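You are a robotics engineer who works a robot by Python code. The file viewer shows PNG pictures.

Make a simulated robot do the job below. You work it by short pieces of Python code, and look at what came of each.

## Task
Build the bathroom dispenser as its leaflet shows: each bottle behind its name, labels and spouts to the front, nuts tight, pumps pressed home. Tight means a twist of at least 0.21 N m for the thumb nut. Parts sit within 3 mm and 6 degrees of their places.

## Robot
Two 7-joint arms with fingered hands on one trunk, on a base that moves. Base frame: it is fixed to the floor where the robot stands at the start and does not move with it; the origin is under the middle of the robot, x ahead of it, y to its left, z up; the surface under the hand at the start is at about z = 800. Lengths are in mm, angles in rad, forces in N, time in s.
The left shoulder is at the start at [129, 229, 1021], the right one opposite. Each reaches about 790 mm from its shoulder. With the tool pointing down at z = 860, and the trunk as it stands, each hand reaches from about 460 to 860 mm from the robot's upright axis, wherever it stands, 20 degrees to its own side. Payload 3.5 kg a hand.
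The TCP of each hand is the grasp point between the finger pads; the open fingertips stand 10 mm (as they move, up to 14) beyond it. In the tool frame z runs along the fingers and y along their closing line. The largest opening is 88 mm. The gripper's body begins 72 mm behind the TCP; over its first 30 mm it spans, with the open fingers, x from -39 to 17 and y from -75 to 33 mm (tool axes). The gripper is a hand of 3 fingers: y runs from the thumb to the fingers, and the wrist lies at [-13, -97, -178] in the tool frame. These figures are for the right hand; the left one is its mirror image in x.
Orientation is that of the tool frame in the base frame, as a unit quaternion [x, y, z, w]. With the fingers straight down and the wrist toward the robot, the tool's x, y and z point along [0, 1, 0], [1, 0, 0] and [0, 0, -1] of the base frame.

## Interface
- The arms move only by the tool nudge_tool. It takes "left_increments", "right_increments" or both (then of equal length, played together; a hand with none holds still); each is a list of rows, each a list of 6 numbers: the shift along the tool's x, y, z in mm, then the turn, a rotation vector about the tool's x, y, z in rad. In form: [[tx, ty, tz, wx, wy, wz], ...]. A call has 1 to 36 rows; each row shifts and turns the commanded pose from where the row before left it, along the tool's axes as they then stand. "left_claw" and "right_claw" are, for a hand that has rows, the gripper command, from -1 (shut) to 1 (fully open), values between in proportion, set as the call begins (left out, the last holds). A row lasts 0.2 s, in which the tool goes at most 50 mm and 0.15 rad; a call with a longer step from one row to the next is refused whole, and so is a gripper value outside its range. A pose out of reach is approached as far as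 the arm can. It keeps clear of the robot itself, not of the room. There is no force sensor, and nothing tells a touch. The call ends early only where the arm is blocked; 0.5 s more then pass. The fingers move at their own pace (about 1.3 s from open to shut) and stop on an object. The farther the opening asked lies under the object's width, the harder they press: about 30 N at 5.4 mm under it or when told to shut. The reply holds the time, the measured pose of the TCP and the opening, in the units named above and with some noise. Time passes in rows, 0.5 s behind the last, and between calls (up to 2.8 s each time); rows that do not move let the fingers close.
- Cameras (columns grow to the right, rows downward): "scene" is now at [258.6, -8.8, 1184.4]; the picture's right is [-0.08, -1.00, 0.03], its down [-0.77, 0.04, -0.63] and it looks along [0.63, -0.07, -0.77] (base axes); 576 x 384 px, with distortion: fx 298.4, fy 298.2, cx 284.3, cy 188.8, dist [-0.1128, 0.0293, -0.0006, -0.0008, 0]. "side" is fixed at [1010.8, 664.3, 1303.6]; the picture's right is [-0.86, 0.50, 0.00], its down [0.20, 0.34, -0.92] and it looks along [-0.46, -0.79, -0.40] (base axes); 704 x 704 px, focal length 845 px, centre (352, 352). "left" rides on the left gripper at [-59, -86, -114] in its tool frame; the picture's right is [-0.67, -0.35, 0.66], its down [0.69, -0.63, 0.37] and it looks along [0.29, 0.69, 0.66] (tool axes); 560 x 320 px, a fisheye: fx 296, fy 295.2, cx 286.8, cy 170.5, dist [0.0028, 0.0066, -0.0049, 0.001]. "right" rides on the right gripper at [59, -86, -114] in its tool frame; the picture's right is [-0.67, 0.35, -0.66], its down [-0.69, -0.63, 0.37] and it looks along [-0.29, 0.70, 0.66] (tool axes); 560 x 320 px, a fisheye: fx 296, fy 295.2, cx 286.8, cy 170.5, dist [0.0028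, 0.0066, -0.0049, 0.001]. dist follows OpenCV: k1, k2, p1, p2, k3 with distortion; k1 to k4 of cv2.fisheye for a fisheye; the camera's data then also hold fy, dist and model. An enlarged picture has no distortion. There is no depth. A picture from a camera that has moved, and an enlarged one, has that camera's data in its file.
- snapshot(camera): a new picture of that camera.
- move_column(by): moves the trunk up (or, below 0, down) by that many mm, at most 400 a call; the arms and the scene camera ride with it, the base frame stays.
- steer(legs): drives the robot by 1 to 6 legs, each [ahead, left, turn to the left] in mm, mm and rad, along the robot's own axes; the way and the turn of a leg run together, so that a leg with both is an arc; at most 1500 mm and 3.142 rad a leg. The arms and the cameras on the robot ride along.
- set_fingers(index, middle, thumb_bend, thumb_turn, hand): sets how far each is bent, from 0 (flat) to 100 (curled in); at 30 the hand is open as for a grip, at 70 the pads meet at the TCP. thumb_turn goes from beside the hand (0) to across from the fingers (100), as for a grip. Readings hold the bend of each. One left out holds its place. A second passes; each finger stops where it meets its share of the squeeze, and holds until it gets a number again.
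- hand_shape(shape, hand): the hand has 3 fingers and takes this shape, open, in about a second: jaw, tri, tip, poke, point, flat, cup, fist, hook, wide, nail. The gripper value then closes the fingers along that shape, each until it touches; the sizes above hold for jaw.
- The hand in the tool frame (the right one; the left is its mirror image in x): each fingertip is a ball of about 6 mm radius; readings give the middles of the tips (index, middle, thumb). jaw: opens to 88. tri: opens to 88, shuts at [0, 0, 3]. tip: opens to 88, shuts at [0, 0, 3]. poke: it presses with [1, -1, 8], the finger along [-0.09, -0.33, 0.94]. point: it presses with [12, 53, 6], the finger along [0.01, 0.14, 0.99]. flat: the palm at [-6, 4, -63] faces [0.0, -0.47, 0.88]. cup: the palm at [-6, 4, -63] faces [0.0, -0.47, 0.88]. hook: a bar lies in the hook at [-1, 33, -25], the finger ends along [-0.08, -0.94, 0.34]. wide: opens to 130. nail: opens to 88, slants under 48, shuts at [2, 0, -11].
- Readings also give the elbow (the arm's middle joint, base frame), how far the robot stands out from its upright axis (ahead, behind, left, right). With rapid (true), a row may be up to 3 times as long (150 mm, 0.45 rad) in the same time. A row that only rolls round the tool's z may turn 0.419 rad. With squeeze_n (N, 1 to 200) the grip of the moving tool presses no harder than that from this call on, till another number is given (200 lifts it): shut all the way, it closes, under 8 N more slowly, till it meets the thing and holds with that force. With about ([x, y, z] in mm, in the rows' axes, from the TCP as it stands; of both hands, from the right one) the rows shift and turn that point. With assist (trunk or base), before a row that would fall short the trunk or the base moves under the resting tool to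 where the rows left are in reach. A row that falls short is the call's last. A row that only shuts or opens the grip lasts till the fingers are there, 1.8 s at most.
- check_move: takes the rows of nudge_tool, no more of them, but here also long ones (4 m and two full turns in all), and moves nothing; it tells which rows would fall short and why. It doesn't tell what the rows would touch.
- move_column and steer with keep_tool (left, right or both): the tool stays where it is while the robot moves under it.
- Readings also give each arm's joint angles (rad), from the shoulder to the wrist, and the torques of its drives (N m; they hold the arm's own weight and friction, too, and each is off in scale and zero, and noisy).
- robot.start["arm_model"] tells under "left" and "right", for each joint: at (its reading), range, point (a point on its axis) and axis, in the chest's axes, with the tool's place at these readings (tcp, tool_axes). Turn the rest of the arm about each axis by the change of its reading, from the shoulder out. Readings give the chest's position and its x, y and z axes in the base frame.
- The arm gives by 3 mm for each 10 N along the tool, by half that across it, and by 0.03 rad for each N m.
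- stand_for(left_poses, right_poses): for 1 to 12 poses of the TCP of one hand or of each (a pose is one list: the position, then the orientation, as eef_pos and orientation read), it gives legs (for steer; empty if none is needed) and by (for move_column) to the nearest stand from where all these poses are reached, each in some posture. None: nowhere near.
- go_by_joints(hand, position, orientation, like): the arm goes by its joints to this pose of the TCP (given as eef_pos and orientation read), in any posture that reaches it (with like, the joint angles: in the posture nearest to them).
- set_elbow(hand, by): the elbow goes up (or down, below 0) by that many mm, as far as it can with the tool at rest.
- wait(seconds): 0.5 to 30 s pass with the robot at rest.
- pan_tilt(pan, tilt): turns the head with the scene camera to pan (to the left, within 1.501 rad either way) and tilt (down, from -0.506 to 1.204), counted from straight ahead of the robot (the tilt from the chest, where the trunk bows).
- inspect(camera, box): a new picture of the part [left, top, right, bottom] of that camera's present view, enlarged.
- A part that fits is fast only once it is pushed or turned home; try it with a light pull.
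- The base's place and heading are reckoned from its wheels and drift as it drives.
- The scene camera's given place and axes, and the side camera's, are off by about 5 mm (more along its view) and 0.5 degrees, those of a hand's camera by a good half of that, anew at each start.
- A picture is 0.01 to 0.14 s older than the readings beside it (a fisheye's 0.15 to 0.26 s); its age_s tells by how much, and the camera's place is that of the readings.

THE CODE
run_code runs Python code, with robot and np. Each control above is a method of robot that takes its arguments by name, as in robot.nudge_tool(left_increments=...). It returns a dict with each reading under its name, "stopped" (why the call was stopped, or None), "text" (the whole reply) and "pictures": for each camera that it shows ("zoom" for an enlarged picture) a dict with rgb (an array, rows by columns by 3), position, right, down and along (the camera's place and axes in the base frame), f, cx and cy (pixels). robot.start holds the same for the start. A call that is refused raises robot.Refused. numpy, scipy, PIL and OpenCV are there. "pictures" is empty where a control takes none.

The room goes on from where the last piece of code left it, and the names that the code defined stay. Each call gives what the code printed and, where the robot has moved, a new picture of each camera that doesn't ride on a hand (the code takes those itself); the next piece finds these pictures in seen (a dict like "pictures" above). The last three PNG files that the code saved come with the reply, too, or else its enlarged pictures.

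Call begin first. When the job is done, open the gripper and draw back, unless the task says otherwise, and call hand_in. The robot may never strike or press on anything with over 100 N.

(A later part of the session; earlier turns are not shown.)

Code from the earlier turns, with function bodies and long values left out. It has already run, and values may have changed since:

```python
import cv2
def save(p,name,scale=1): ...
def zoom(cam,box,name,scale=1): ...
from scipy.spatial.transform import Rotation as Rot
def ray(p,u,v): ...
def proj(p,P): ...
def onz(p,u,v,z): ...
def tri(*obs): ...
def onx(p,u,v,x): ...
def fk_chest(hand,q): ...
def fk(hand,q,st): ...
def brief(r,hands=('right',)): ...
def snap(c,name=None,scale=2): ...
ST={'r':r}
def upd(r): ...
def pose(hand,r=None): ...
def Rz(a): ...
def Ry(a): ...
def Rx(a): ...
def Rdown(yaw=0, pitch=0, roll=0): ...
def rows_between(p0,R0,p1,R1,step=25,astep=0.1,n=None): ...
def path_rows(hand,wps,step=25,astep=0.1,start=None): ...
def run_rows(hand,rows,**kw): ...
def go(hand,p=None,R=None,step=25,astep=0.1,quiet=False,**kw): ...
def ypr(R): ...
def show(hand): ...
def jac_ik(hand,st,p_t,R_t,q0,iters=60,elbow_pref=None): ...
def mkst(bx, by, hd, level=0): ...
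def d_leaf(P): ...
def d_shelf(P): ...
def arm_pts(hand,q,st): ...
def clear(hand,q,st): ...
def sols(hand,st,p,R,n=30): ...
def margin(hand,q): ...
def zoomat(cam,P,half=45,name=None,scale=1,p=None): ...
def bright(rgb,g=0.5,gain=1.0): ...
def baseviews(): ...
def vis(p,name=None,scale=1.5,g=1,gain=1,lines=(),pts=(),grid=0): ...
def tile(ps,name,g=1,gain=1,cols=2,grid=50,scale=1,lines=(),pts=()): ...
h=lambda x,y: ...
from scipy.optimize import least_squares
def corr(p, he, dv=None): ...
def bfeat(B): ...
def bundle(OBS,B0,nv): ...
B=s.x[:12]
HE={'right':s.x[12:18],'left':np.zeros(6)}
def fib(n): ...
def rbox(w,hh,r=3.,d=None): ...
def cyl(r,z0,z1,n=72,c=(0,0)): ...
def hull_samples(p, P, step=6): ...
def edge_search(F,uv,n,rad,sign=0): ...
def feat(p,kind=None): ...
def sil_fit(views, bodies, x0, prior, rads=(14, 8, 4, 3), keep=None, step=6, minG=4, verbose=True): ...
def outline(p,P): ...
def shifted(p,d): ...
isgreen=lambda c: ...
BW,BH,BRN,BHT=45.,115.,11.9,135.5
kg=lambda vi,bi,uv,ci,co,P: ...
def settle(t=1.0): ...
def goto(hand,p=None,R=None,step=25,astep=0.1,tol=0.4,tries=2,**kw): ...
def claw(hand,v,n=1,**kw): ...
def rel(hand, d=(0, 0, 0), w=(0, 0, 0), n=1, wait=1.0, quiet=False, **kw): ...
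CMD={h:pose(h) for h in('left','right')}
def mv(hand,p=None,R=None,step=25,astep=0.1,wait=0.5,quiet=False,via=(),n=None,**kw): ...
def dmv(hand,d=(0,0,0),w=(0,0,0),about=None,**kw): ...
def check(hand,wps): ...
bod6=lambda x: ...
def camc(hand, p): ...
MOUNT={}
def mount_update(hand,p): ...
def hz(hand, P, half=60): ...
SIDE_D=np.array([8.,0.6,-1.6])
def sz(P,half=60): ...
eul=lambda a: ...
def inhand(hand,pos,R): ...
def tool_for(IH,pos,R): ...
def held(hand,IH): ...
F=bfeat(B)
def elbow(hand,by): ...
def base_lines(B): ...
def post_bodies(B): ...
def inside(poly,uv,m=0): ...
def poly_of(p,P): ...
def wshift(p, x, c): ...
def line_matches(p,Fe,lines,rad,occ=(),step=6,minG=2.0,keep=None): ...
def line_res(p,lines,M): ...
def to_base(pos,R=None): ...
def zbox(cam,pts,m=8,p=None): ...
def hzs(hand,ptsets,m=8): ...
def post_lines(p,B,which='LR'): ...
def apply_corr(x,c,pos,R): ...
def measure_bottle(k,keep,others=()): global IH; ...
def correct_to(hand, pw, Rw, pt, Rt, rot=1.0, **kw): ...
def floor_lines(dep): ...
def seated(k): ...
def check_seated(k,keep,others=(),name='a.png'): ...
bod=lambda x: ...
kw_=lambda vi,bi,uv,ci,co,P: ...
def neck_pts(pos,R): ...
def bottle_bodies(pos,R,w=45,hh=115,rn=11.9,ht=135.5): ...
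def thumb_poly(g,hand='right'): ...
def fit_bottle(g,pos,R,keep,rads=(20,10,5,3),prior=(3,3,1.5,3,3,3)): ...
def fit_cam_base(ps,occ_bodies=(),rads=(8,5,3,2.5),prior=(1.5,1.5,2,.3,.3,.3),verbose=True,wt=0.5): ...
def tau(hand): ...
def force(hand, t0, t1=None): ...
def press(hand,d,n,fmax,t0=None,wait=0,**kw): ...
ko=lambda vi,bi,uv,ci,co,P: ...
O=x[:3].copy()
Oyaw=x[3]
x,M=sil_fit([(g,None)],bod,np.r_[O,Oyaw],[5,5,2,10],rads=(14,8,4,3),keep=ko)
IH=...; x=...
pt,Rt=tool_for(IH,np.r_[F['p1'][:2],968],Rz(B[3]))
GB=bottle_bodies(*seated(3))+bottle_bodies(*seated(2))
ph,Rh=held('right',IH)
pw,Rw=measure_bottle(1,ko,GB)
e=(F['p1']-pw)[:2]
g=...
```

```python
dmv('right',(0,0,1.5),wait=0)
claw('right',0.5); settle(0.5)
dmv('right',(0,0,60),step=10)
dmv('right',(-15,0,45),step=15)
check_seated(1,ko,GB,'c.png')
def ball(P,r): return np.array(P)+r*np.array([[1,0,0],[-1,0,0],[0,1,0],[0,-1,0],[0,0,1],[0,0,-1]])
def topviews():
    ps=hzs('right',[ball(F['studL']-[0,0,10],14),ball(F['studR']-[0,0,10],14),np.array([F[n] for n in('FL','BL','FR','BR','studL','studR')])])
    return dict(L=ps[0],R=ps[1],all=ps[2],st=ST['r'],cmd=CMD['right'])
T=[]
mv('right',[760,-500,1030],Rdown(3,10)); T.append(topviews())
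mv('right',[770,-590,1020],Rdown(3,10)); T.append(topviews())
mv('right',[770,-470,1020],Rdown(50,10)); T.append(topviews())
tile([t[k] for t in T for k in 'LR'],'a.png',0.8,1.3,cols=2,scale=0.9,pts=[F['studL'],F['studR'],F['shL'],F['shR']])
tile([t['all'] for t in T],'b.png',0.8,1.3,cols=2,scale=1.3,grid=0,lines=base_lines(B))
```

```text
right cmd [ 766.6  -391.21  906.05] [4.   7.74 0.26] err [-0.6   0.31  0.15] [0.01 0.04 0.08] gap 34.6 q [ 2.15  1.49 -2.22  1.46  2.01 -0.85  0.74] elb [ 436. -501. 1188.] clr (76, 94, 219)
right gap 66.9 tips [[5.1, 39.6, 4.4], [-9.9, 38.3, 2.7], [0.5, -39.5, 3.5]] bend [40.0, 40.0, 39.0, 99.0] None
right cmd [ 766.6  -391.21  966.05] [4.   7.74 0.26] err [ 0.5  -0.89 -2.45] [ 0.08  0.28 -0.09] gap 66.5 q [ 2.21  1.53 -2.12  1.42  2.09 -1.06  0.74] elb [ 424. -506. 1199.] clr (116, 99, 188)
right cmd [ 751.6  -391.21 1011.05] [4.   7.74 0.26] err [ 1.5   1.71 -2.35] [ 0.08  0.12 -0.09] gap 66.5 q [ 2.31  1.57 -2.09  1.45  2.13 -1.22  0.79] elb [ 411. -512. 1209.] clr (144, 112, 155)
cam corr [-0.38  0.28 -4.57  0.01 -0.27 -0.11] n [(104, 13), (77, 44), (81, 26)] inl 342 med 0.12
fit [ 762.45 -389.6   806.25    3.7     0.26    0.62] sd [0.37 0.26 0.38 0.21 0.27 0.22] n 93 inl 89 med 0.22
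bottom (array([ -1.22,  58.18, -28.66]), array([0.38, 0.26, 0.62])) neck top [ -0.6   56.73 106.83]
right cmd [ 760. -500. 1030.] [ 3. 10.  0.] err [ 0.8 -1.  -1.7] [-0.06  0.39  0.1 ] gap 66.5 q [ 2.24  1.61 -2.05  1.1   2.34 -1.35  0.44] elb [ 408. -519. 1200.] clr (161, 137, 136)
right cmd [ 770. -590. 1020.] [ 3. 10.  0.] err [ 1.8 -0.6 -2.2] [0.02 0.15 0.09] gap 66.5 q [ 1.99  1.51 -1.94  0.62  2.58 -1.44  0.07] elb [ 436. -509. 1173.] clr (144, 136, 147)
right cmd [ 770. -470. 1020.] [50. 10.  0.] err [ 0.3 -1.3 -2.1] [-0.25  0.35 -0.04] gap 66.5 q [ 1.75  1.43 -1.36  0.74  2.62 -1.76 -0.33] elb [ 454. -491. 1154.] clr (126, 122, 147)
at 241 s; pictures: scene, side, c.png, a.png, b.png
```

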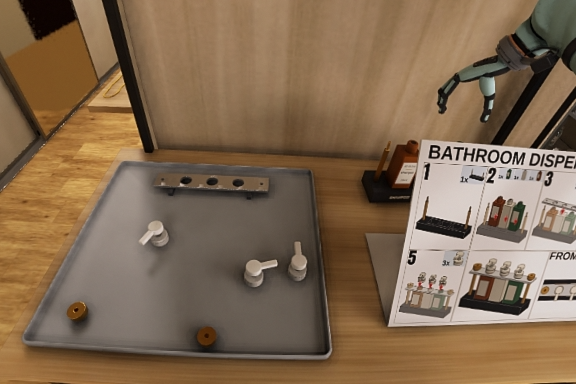

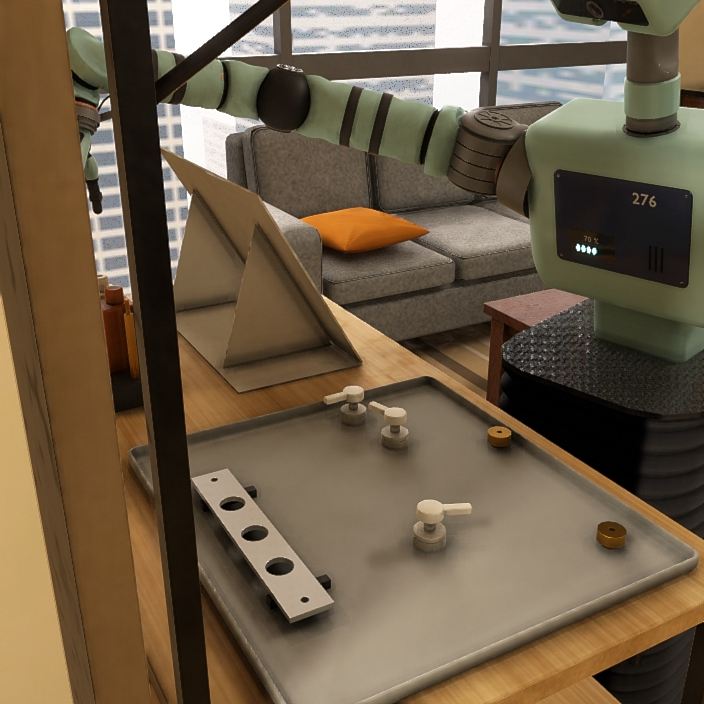

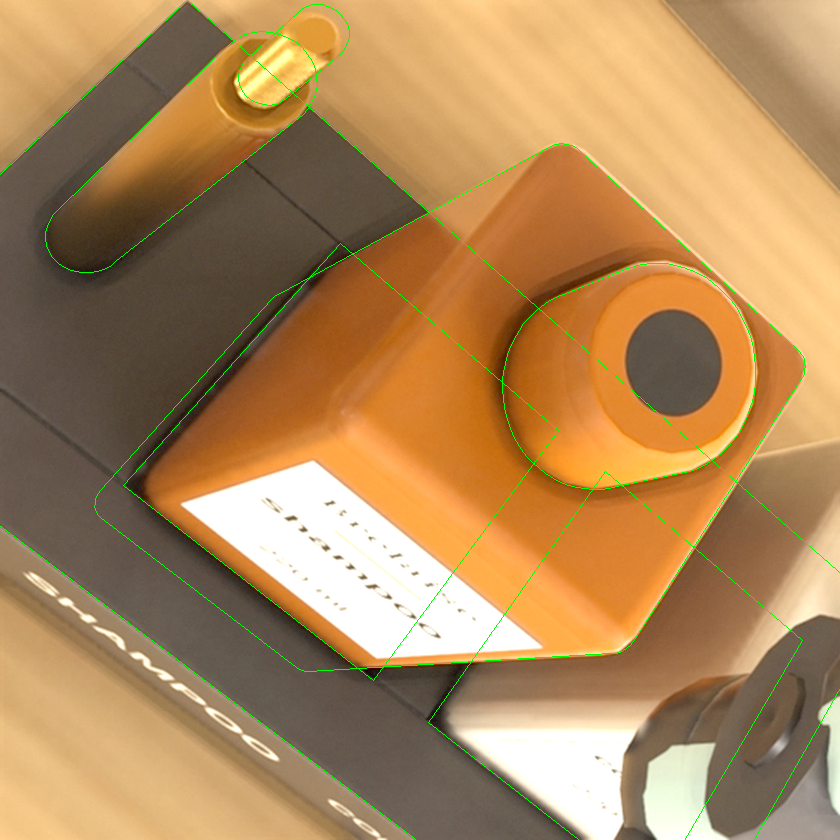

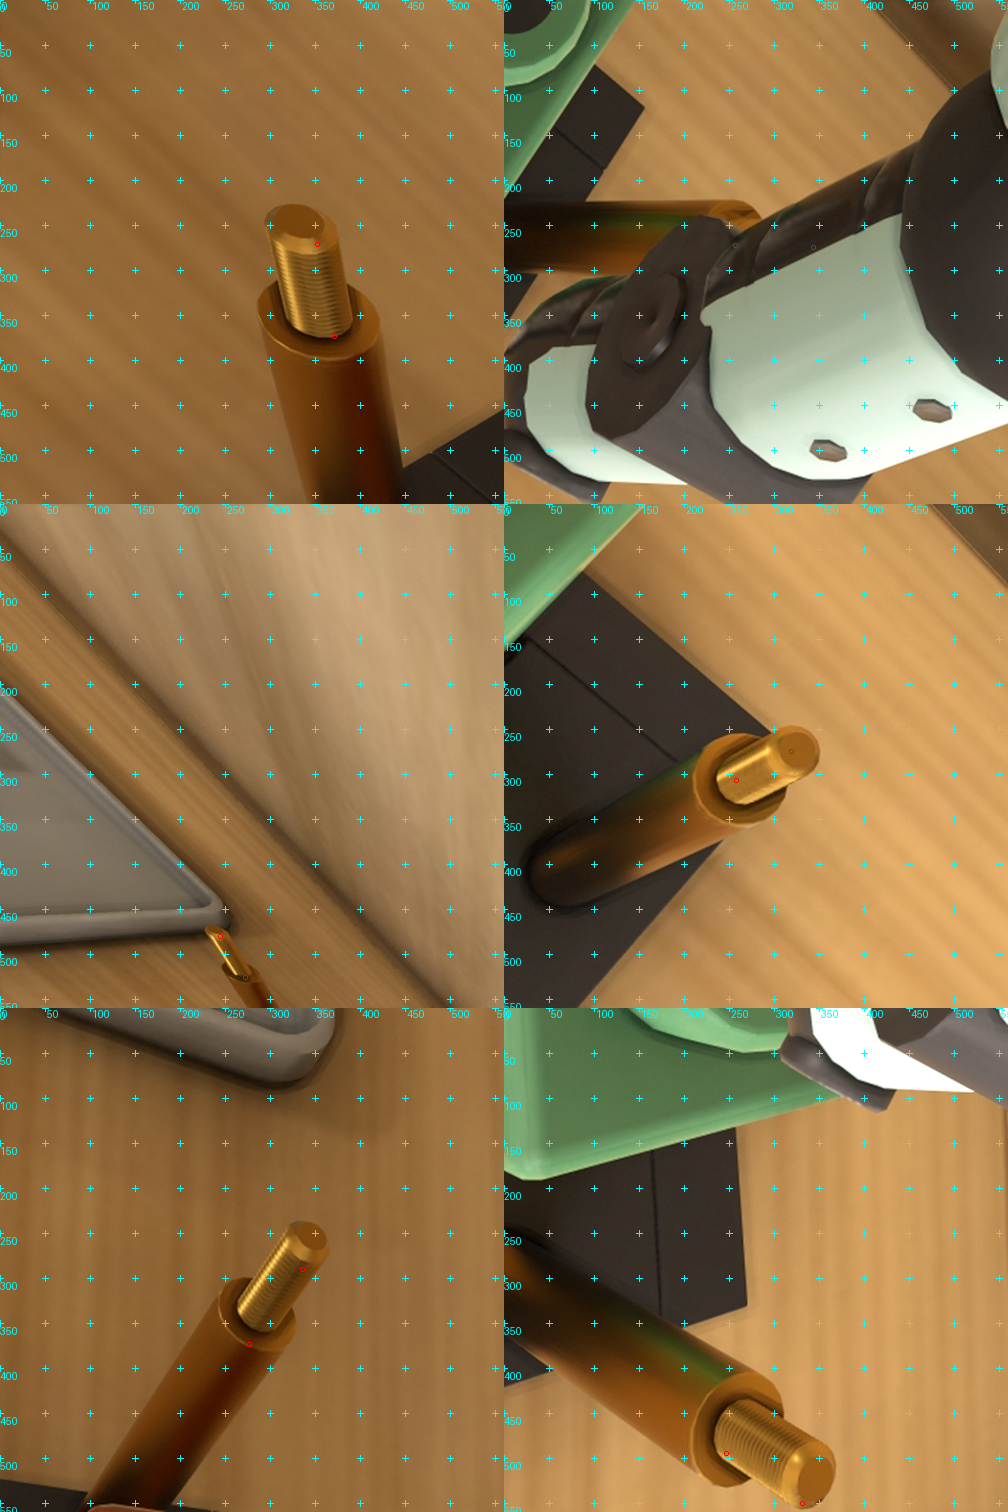

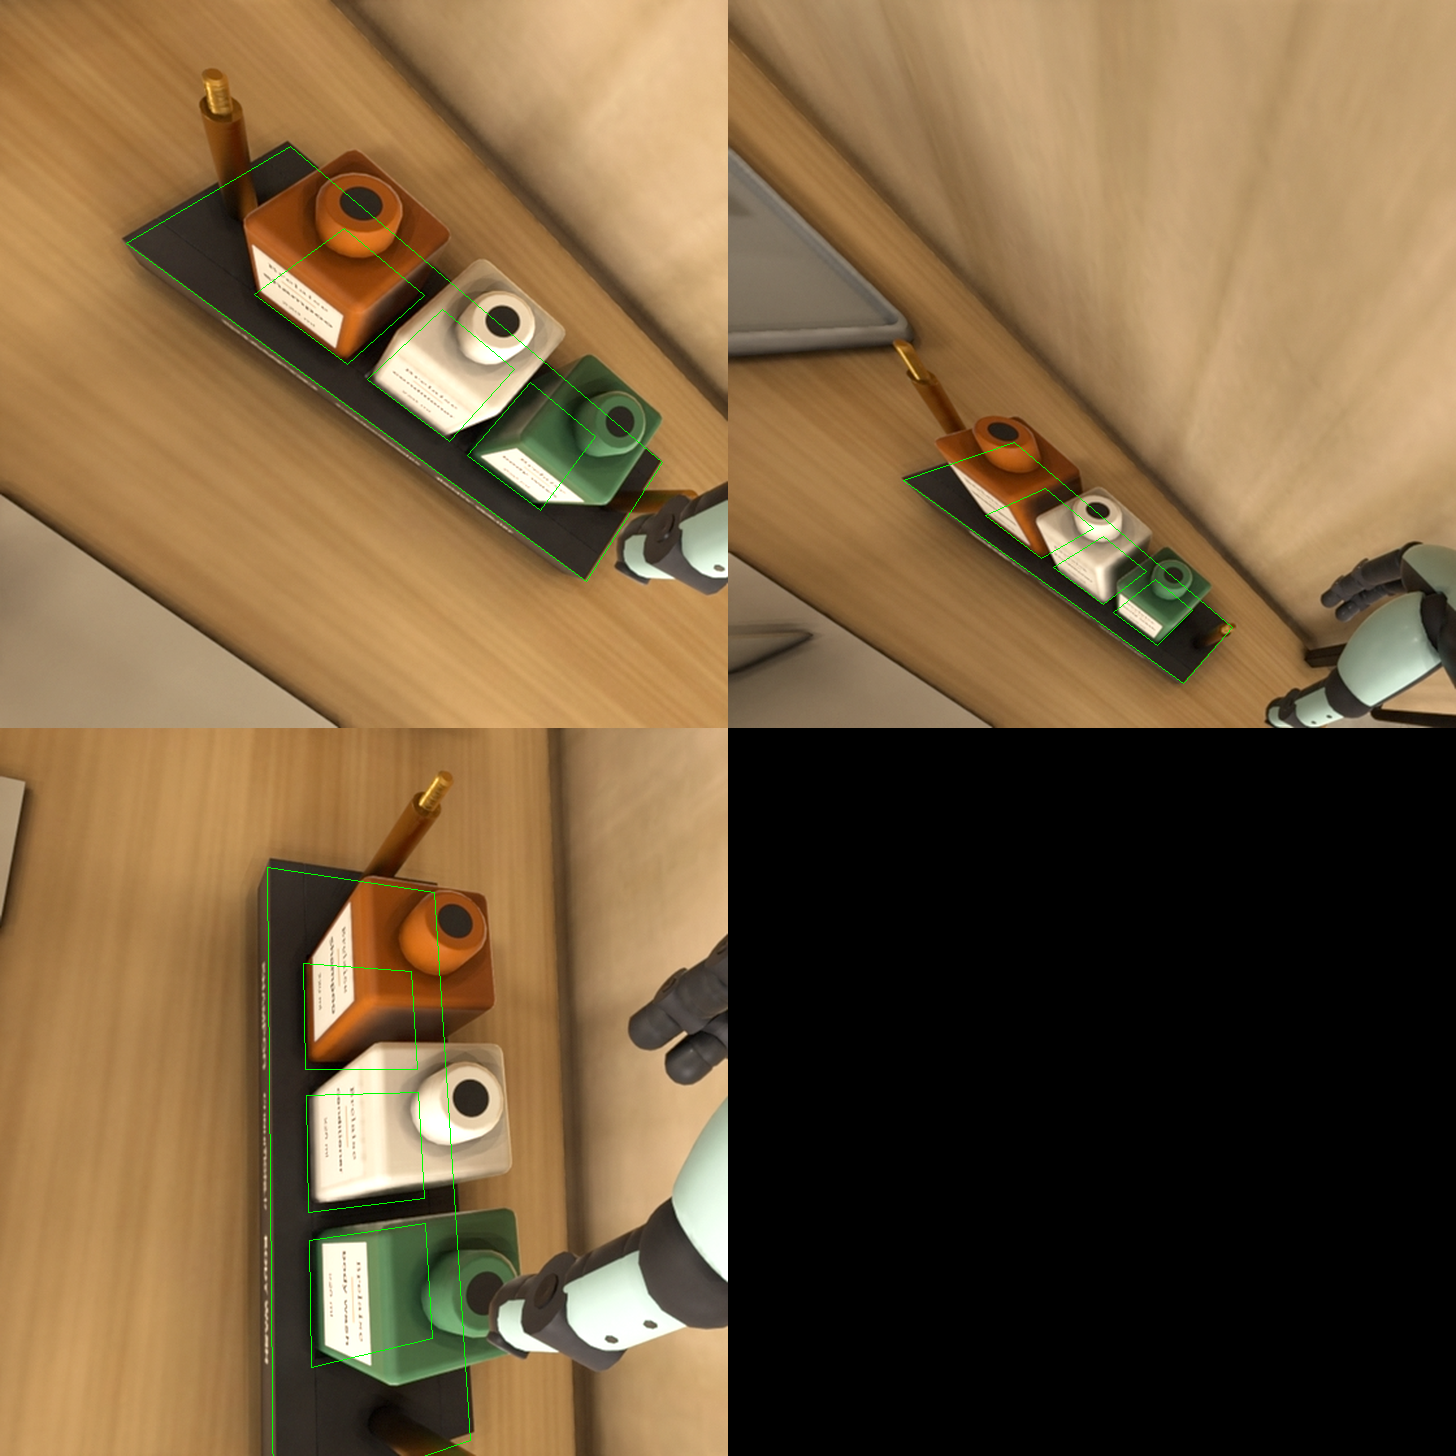

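```python
mv('right',[740,-330,1050],Rdown(10,8))
mv('right',[720,-120,1020],Rdown(0,3))
P0=np.array([757,30,817.])
def plate_box(P): return P+np.array([[a*25,b*128,0] for a in(-1,1) for b in(-1,1)])
pa=hzs('right',[plate_box(P0)])[0]
check('right',[([740,0,960],Rdown(0,0)),([757,30,820],Rdown(0,0))])
vis(pa,'a.png',2,grid=50)
pd=shifted(zbox('side',plate_box(P0)-SIDE_D),SIDE_D);vis(pd,'b.png',1.5,grid=50)
```

```text
right cmd [ 740. -330. 1050.] [10.  8.  0.] err [ 2.4  1.9 -2.3] [0.02 0.31 0.  ] gap 66.5 q [ 1.96  1.52 -1.47  1.49  2.09 -1.52  0.95] elb [ 432. -507. 1188.] clr (165, 133, 120)
right cmd [ 720. -120. 1020.] [0. 3. 0.] err [ 2.5 -0.5 -1.9] [-0.24 -0.    0.01] gap 66.5 q [ 2.11  1.08 -1.6   1.58  1.87 -1.56  1.72] elb [ 496. -389. 1204.] clr (155, 244, 157)
every row is in reach
at 247 s; pictures: scene, side, a.png, b.png
```

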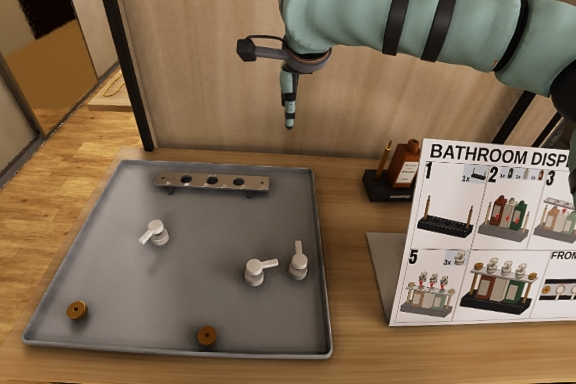

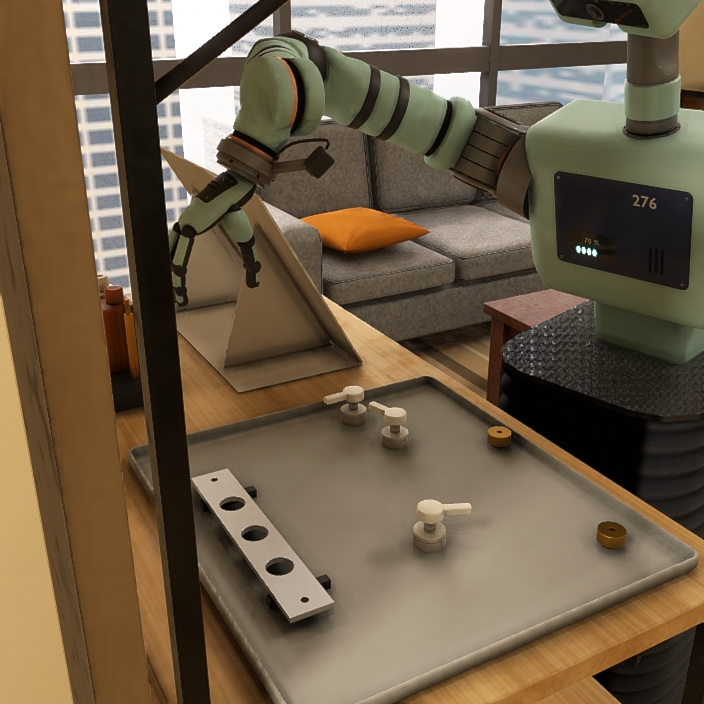

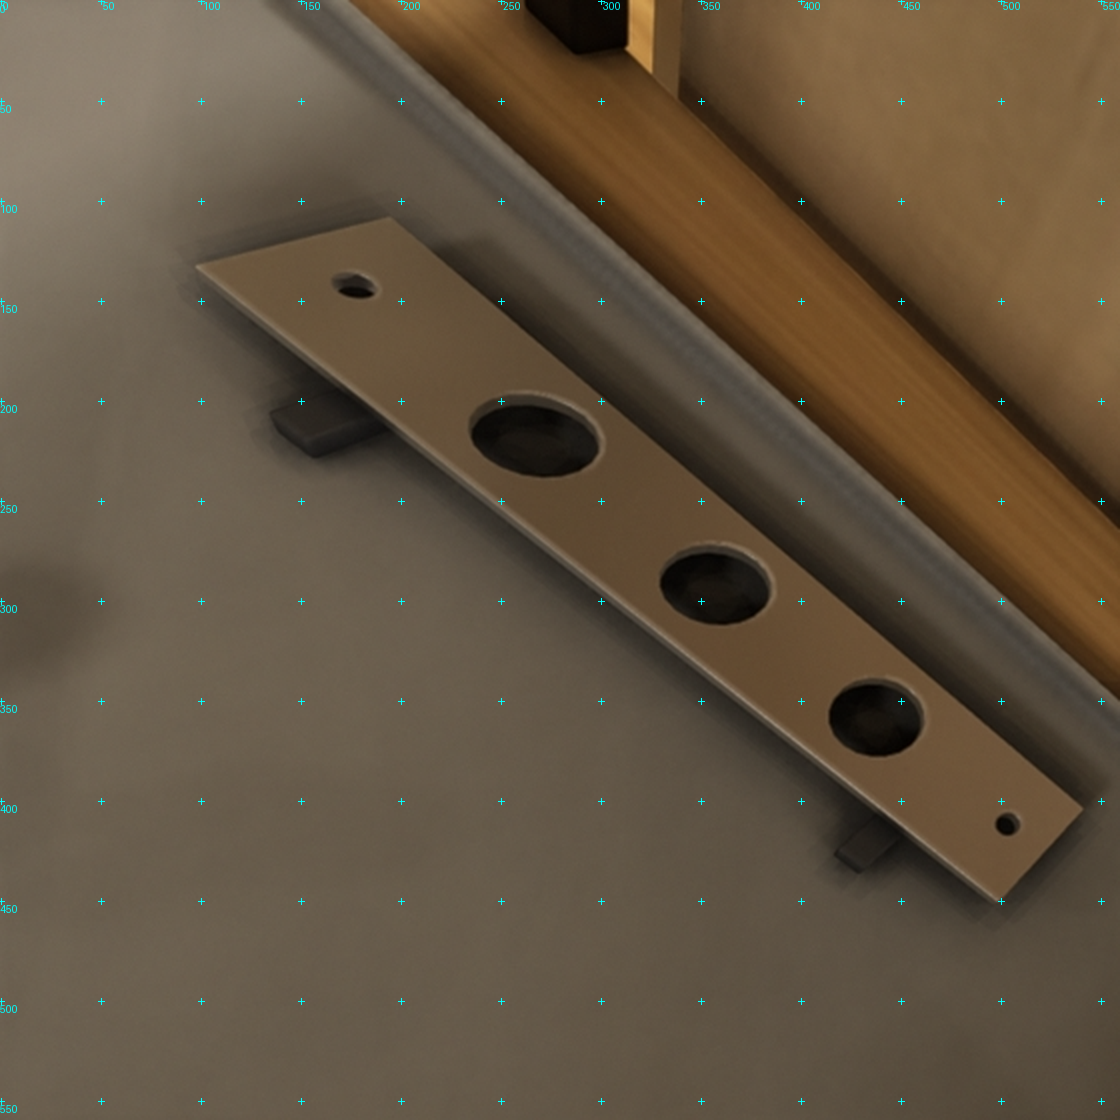

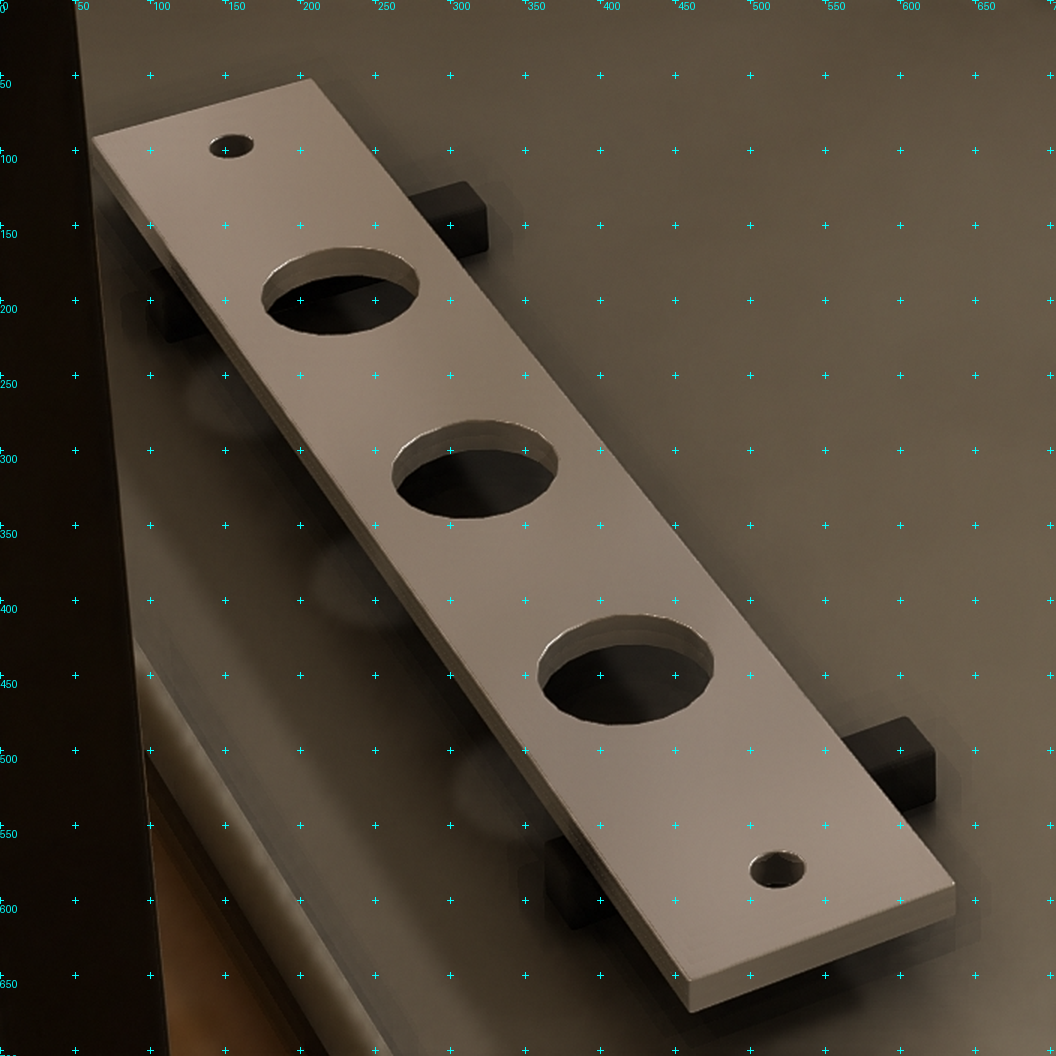

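```python
def camr(hand,p):
    # picture posed from the mean of the camera reading and the TCP reading
    pr,Rq=pose(hand); MR,Mt=MOUNT[hand]
    Rc=Rot.from_matrix([Rq@MR,np.array([p['right'],p['down'],p['along']]).T]).mean().as_matrix()
    q=dict(p); q['position']=(pr+Rq@Mt+np.array(p['position']))/2; q['right'],q['down'],q['along']=Rc.T
    return corr(q,HE[hand])
def hzr(hand,ptsets,m=8):
    p=snap(hand); mount_update(hand,p)
    return [camr(hand,zbox(hand,P,m,p)) for P in ptsets]
pa=hzr('right',[plate_box(P0)])[0]
mv('right',[745,-40,930],Rdown(0,0))
pb=hzr('right',[plate_box(P0)])[0]
mv('right',[757,30,880],Rdown(0,0))
pc_=hzr('right',[plate_box(P0)[[1,3]].tolist()+[P0+[25,-30,0],P0+[-25,-30,0]]])[0]
k=1.5
hh=lambda x,y,s:(x/s-.5,y/s-.5)
pts={'FL':((196,266),(955,883)),'BL':((390,217),(690,981)),'BR':((1083,809),(92,137)),'FR':((997,900),(311,79)),'hL':((356,285),(778,869)),'hR':((1008,824),(232,146)),'n2':((718,583),(475,469))}
for n,(a,b) in pts.items(): print(n,tri((pa,*hh(*a,2)),(pd,*hh(*b,1.5))))
vis(pb,'a.png',2,grid=50);vis(pc_,'b.png',2,grid=50)
```

```text
right cmd [745. -40. 930.] [0. 0. 0.] err [-0.5 -0.1 -3. ] [-0.24  0.24 -0.08] gap 66.5 q [ 1.98  0.79 -1.66  1.39  1.65 -1.41  1.82] elb [ 522. -308. 1160.] clr (109, 313, 218)
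right cmd [757.  30. 880.] [0. 0. 0.] err [ 0.7  2.  -0.8] [-0.24  0.24 -0.08] gap 66.5 q [ 1.9   0.49 -1.65  1.04  1.6  -1.35  1.75] elb [ 516. -229. 1113.] clr (115, 390, 264)
FL (array([739.29, 155.56, 816.65]), [0.2, 0.2])
BL (array([780.93, 155.07, 816.81]), [0.4, 0.4])
BR (array([776.42, -94.54, 817.7 ]), [0.7, 0.7])
FR (array([735.16, -93.35, 817.58]), [0.6, 0.6])
hL (array([760.07, 140.54, 817.03]), [0.0, 0.0])
hR (array([756.06, -79.38, 817.58]), [0.7, 0.7])
n2 (array([758.3 ,  30.69, 817.31]), [0.4, 0.4])
at 251 s; pictures: scene, side, a.png, b.png
```

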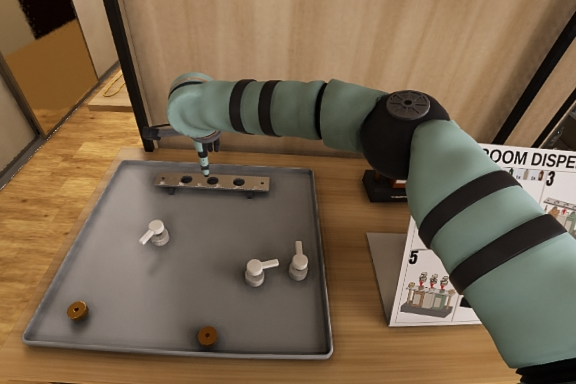

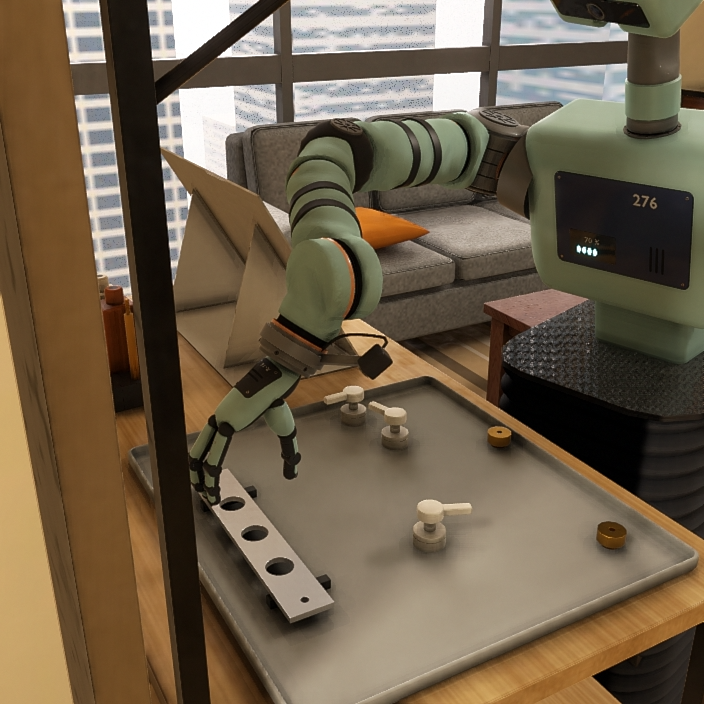

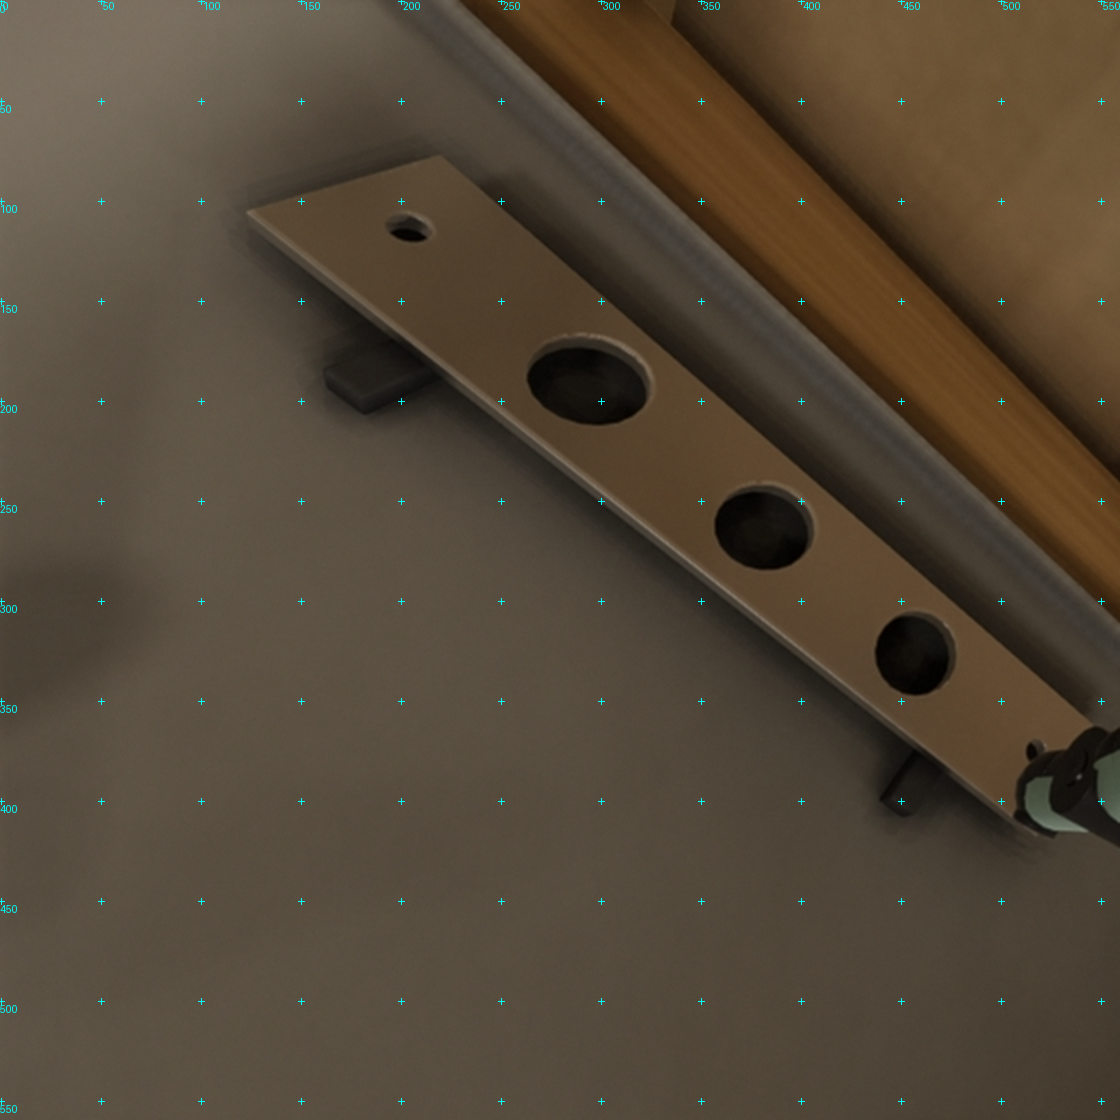

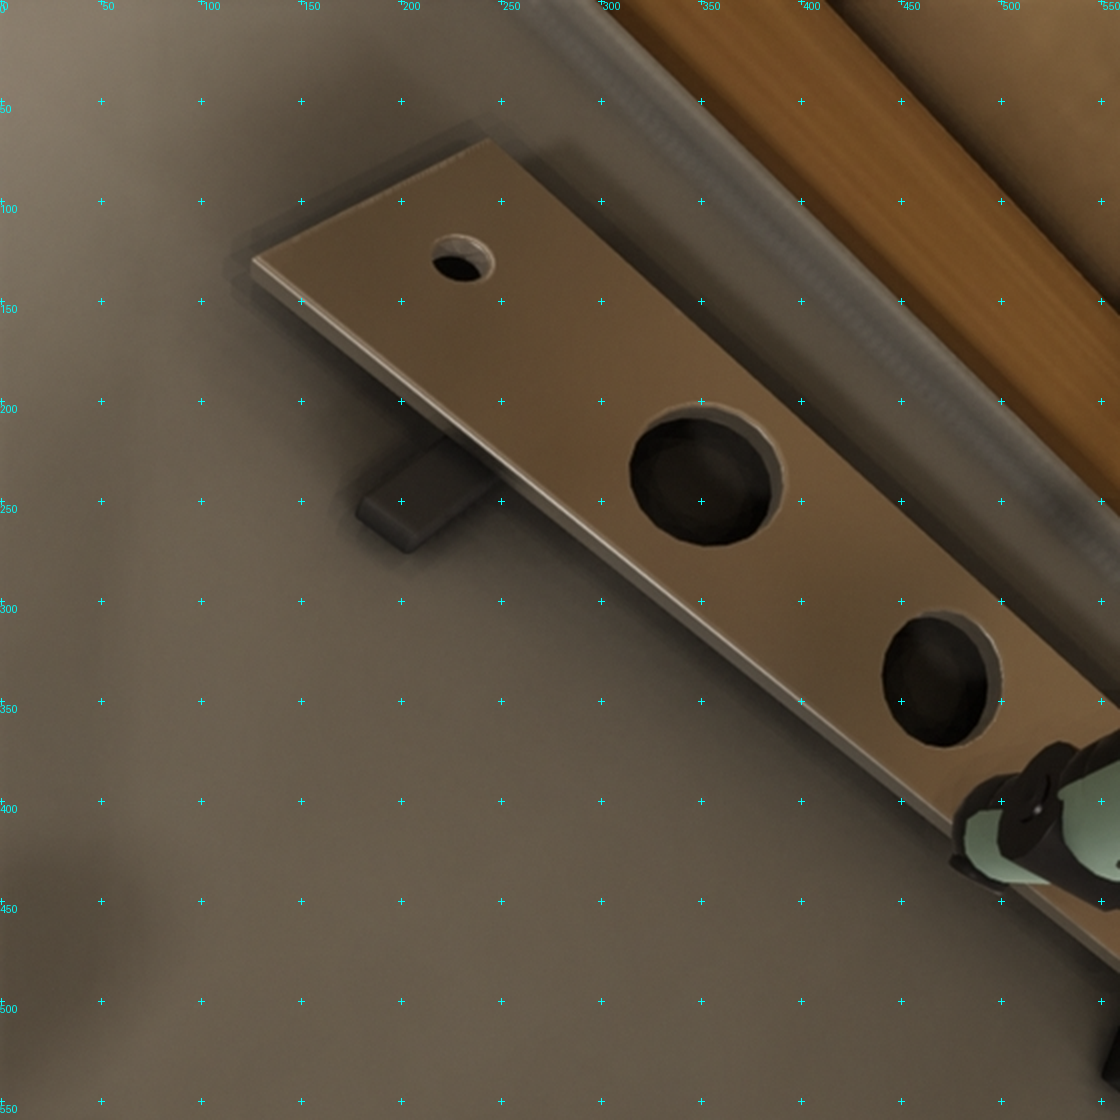

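```python
def circ(c,r,z,n=48):
    a=np.linspace(0,2*np.pi,n,endpoint=False); return np.c_[c[0]+r*np.cos(a),c[1]+r*np.sin(a),np.full(n,z)]
def plate_geo(D):
    L,W,t,sp,pi,rs_,rb=D
    box=np.array([[a*W/2,b*L/2,z] for a in(-1,1) for b in(-1,1) for z in(0,-t)])
    holes=[((0,sp/2),rs_),((0,-sp/2),rs_),((0,pi),rb),((0,0),rb),((0,-pi),rb)]
    return np.concatenate([box]+[circ(c,r,z) for c,r in holes for z in(0,-t)])
def plate_samples(p,P,step=7):
    out=hull_samples(p,P[:8],step); uv=proj(p,P)
    for h_ in range(5):
        i0=8+96*h_
        for me,ot in((i0,i0+48),(i0+48,i0)):
            po=uv[ot:ot+48].astype(np.float32); c=uv[me:me+48].mean(0)
            for j in range(48):
                a,b=me+j,me+(j+1)%48; m=(uv[a]+uv[b])/2
                if cv2.pointPolygonTest(po,(float(m[0]),float(m[1])),True)<3: continue
                d=uv[b]-uv[a]; n=np.array([d[1],-d[0]])/np.linalg.norm(d)
                if n@(c-m)<0: n=-n
                out.append((a,b,.5,m,n))
    return out
def gen_fit(views,geo,sampler,x0,prior,rads=(12,6,3),keep=None,minG=4,verbose=True,xp=None):
    x=np.array(x0,float);xp=x.copy() if xp is None else np.array(xp,float);prior=np.array(prior,float);Fs=[feat(v[0]) for v in views]
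    for rad in rads:
        P=geo(x);G_=[]
        for vi,(p,fn) in enumerate(views):
            q=fn(x) if fn else p;M=[]
            for a,b,t,uv,n in sampler(q,P):
                e=edge_search(Fs[vi],uv,n,rad)
                if e is None or e[1]<minG: continue
                if keep and not keep(vi,a,uv,e[2],e[3],P[a]): continue
                M.append((a,b,uv+n*e[0],n))
            G_.append([np.array([m[i] for m in M]) for i in range(4)])
        def res(x):
            P=geo(x);r=[]
            for (p,fn),(a,b,uv,n) in zip(views,G_):
                if len(a)==0: continue
                U=proj(fn(x) if fn else p,P);A=U[a];d=U[b]-A
                t=np.clip(((uv-A)*d).sum(1)/np.maximum((d*d).sum(1),1e-9),-.5,1.5)
                r.append(((A+d*t[:,None]-uv)*n).sum(1))
            return np.concatenate(r+[(x-xp)/prior])
        s=least_squares(res,x,loss='cauchy',f_scale=max(1.0,rad/4),x_scale=np.minimum(prior,1)); x=s.x
    N=len(s.fun)-len(x);rr=s.fun[:N]
    sd=np.sqrt(np.diag(np.linalg.inv(s.jac.T@s.jac+1e-9*np.eye(len(x)))))
    if verbose: print('fit',x,'\n  sd',sd,'n',[len(g[0]) for g in G_],'inl',(np.abs(rr)<1.5).sum(),'med',np.median(np.abs(rr)).round(2))
    return x
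def plate_lines(P):
    b=P[:8]; return [b[[0,2,6,4,0]],b[[1,3,7,5,1]]]+[P[np.r_[8+48*i:8+48*i+48,8+48*i]] for i in range(10)]
geo=lambda x:plate_geo(x[4:11])@Rz(x[3]).T+x[:3]
hv=[pa,pb,pc_]
views=[(p,(lambda x,p=p,i=i:wshift(p,x[11+6*i:17+6*i],np.array(p['position'])))) for i,p in enumerate(hv)]+[(pd,lambda x:shifted(pd,x[29:32]))]
x0=np.r_[758.2,30.6,817.2,-1.04,249,41.4,4.5,220,58,3.8,12.8,np.zeros(21)]
pr=np.r_[3,3,3,2,3,2,1,3,1,1,1,np.tile([.3,.3,.3,.05,.05,.05],3),3,3,3]
xp_=gen_fit(views,geo,plate_samples,x0,pr,rads=(12,6,3,2.5),keep=lambda vi,a,uv,ci,co,P:ci.sum()>co.sum())
for i,n in((2,'a.png'),(3,'b.png')): vis(views[i][1](xp_),n,2 if i==2 else 1.6,lines=plate_lines(geo(xp_)))
```

```text
fit [758.23  29.42 816.85  -1.25 250.47  42.     5.55 220.56  58.11   3.59  13.07  -1.26   0.17   0.06   0.02  -0.    -0.63  -0.09   0.04   0.08   0.01   0.
  -0.52   0.22  -0.32  -0.49  -0.01  -0.    -0.52   0.65  -0.54   0.4 ] 
  sd [0.45 0.37 0.85 0.02 0.74 0.14 0.13 0.68 0.18 0.07 0.07 0.49 0.4  0.29 0.05 0.05 0.06 0.31 0.28 0.3  0.05 0.05 0.05 0.37 0.5  0.46 0.05 0.05 0.04 1.09 1.98
 0.74] n [240, 249, 247, 354] inl 1074 med 0.11
at 251 s; pictures: a.png, b.png
```

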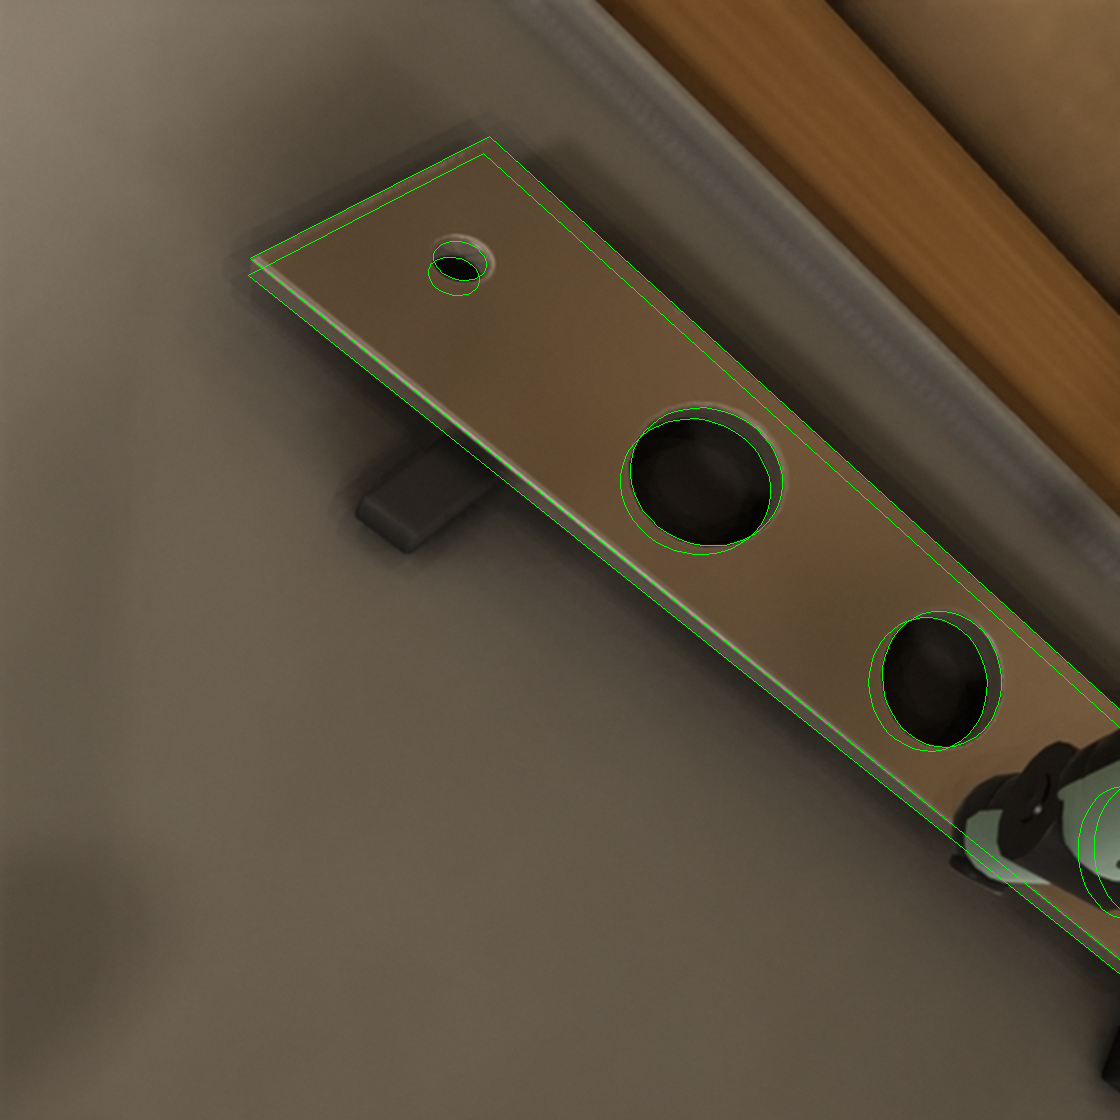

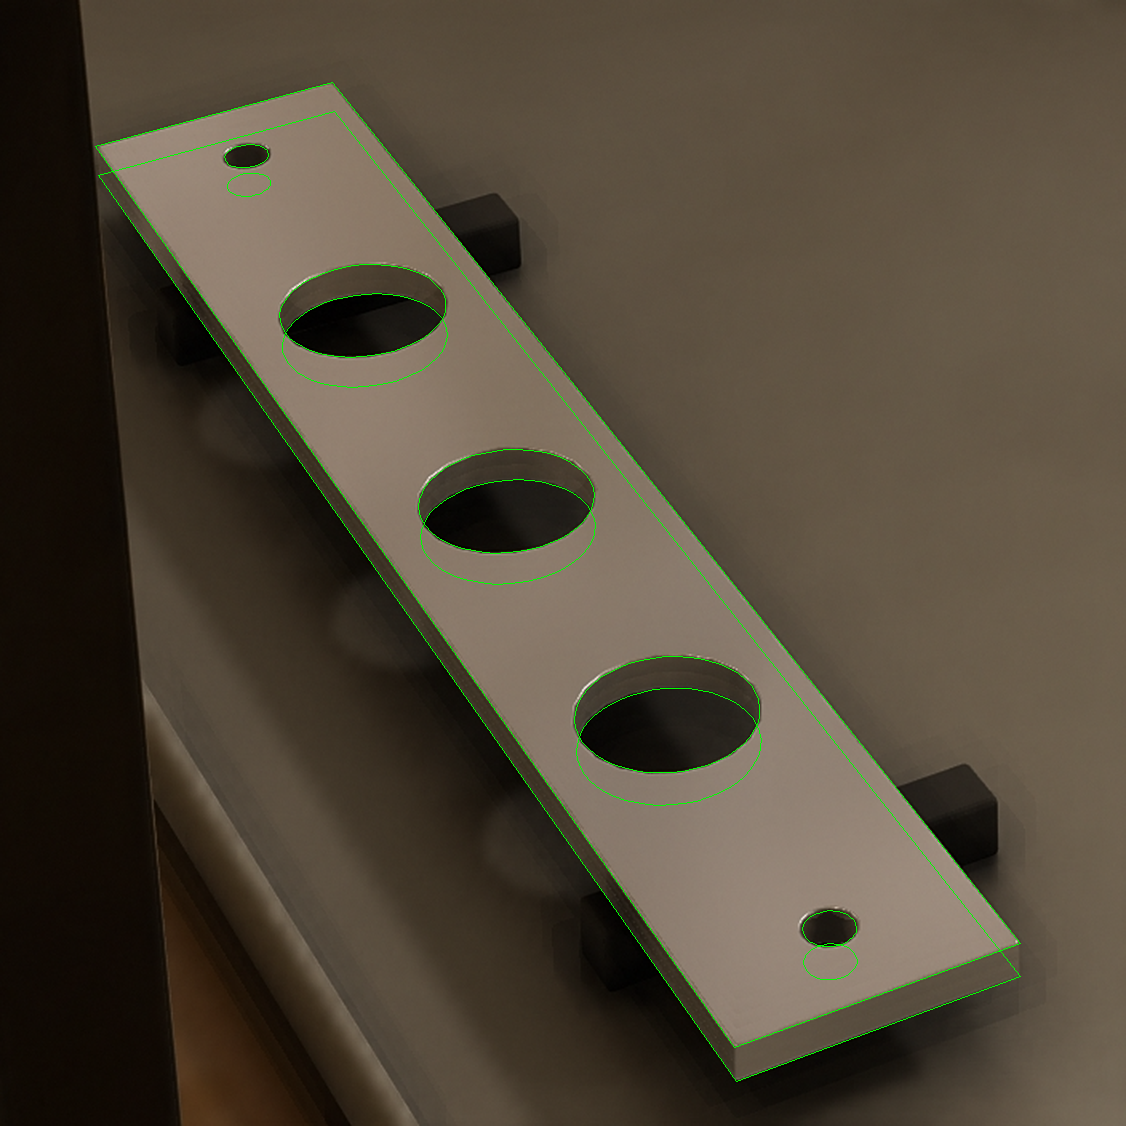

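```python
PD=np.array([250.2,42,5.7,220.2,58.05,3.7,13.1]);PG=plate_geo(PD)
geo4=lambda x:PG@Rz(x[3]).T+x[:3]
geo6=lambda x:PG@eul(x[3:6]).T+x[:3]
kp=lambda vi,a,uv,ci,co,P:ci.sum()>co.sum()
for p in hv: x=gen_fit([(p,None)],geo4,plate_samples,xp_[:4],[3,3,3,2],rads=(8,4,2.5),keep=kp)
claw('right',0.36)
mv('right',[x[0],x[1]+1.2,835],Rdown(x[3],0),step=12)
mv('right',[x[0],x[1]+1.2,819],step=6)
g=hzs('right',[plate_box(P0)[[1,3]].tolist()+[P0+[25,-10,0],P0+[-25,-10,0]]])[0]
tp=thumb_poly(g)
x=gen_fit([(g,None)],geo4,plate_samples,x,[3,3,3,2],rads=(12,8,4,2.5),keep=lambda vi,a,uv,ci,co,P:ci.sum()>co.sum() and P[1]>10 and not inside(tp,uv,3))
vis(g,'a.png',1.6,lines=plate_lines(geo4(x)))
d=sz([758,30,822],58)
pr_,Rq=pose('right');tips=np.array(ST['r']['right_fingertips'])@Rq.T+pr_
print(tips)
vis(d,'b.png',1.5,0.7,1.3,pts=tips)
```

```text
fit [758.45  30.36 816.98  -0.6 ] 
  sd [0.13 0.17 0.3  0.05] n [245] inl 229 med 0.22
fit [758.25  30.27 816.86  -0.72] 
  sd [0.12 0.12 0.23 0.04] n [251] inl 251 med 0.08
fit [758.53  30.66 817.48  -0.74] 
  sd [0.08 0.06 0.15 0.03] n [249] inl 249 med 0.09
right gap 62.0 tips [[4.9, 35.6, 4.1], [-9.1, 36.4, 3.1], [0.1, -35.1, 2.7]] bend [43.0, 43.0, 42.0, 99.0] None
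right cmd [758.53  31.86 835.  ] [-0.74  0.    0.  ] err [ 0.17 -0.06 -3.4 ] [-0.32  0.33  0.09] gap 61.8 q [ 1.85  0.44 -1.7   0.99  1.55 -1.27  1.76] elb [ 518. -219. 1093.] clr (111, 399, 292)
right cmd [758.53  31.86 819.  ] [-0.74  0.    0.  ] err [ 0.77 -0.56 -2.7 ] [-0.32  0.33  0.09] gap 61.8 q [ 1.82  0.43 -1.71  0.97  1.52 -1.25  1.77] elb [ 518. -215. 1080.] clr (109, 401, 303)
fit [758.07  30.49 820.44  -1.08] 
  sd [0.14 0.06 0.13 0.06] n [161] inl 161 med 0.13
[[795.24  35.78 813.27]
 [795.58  21.77 813.05]
 [722.27  30.8  813.11]]
at 255 s; pictures: scene, side, a.png, b.png
```

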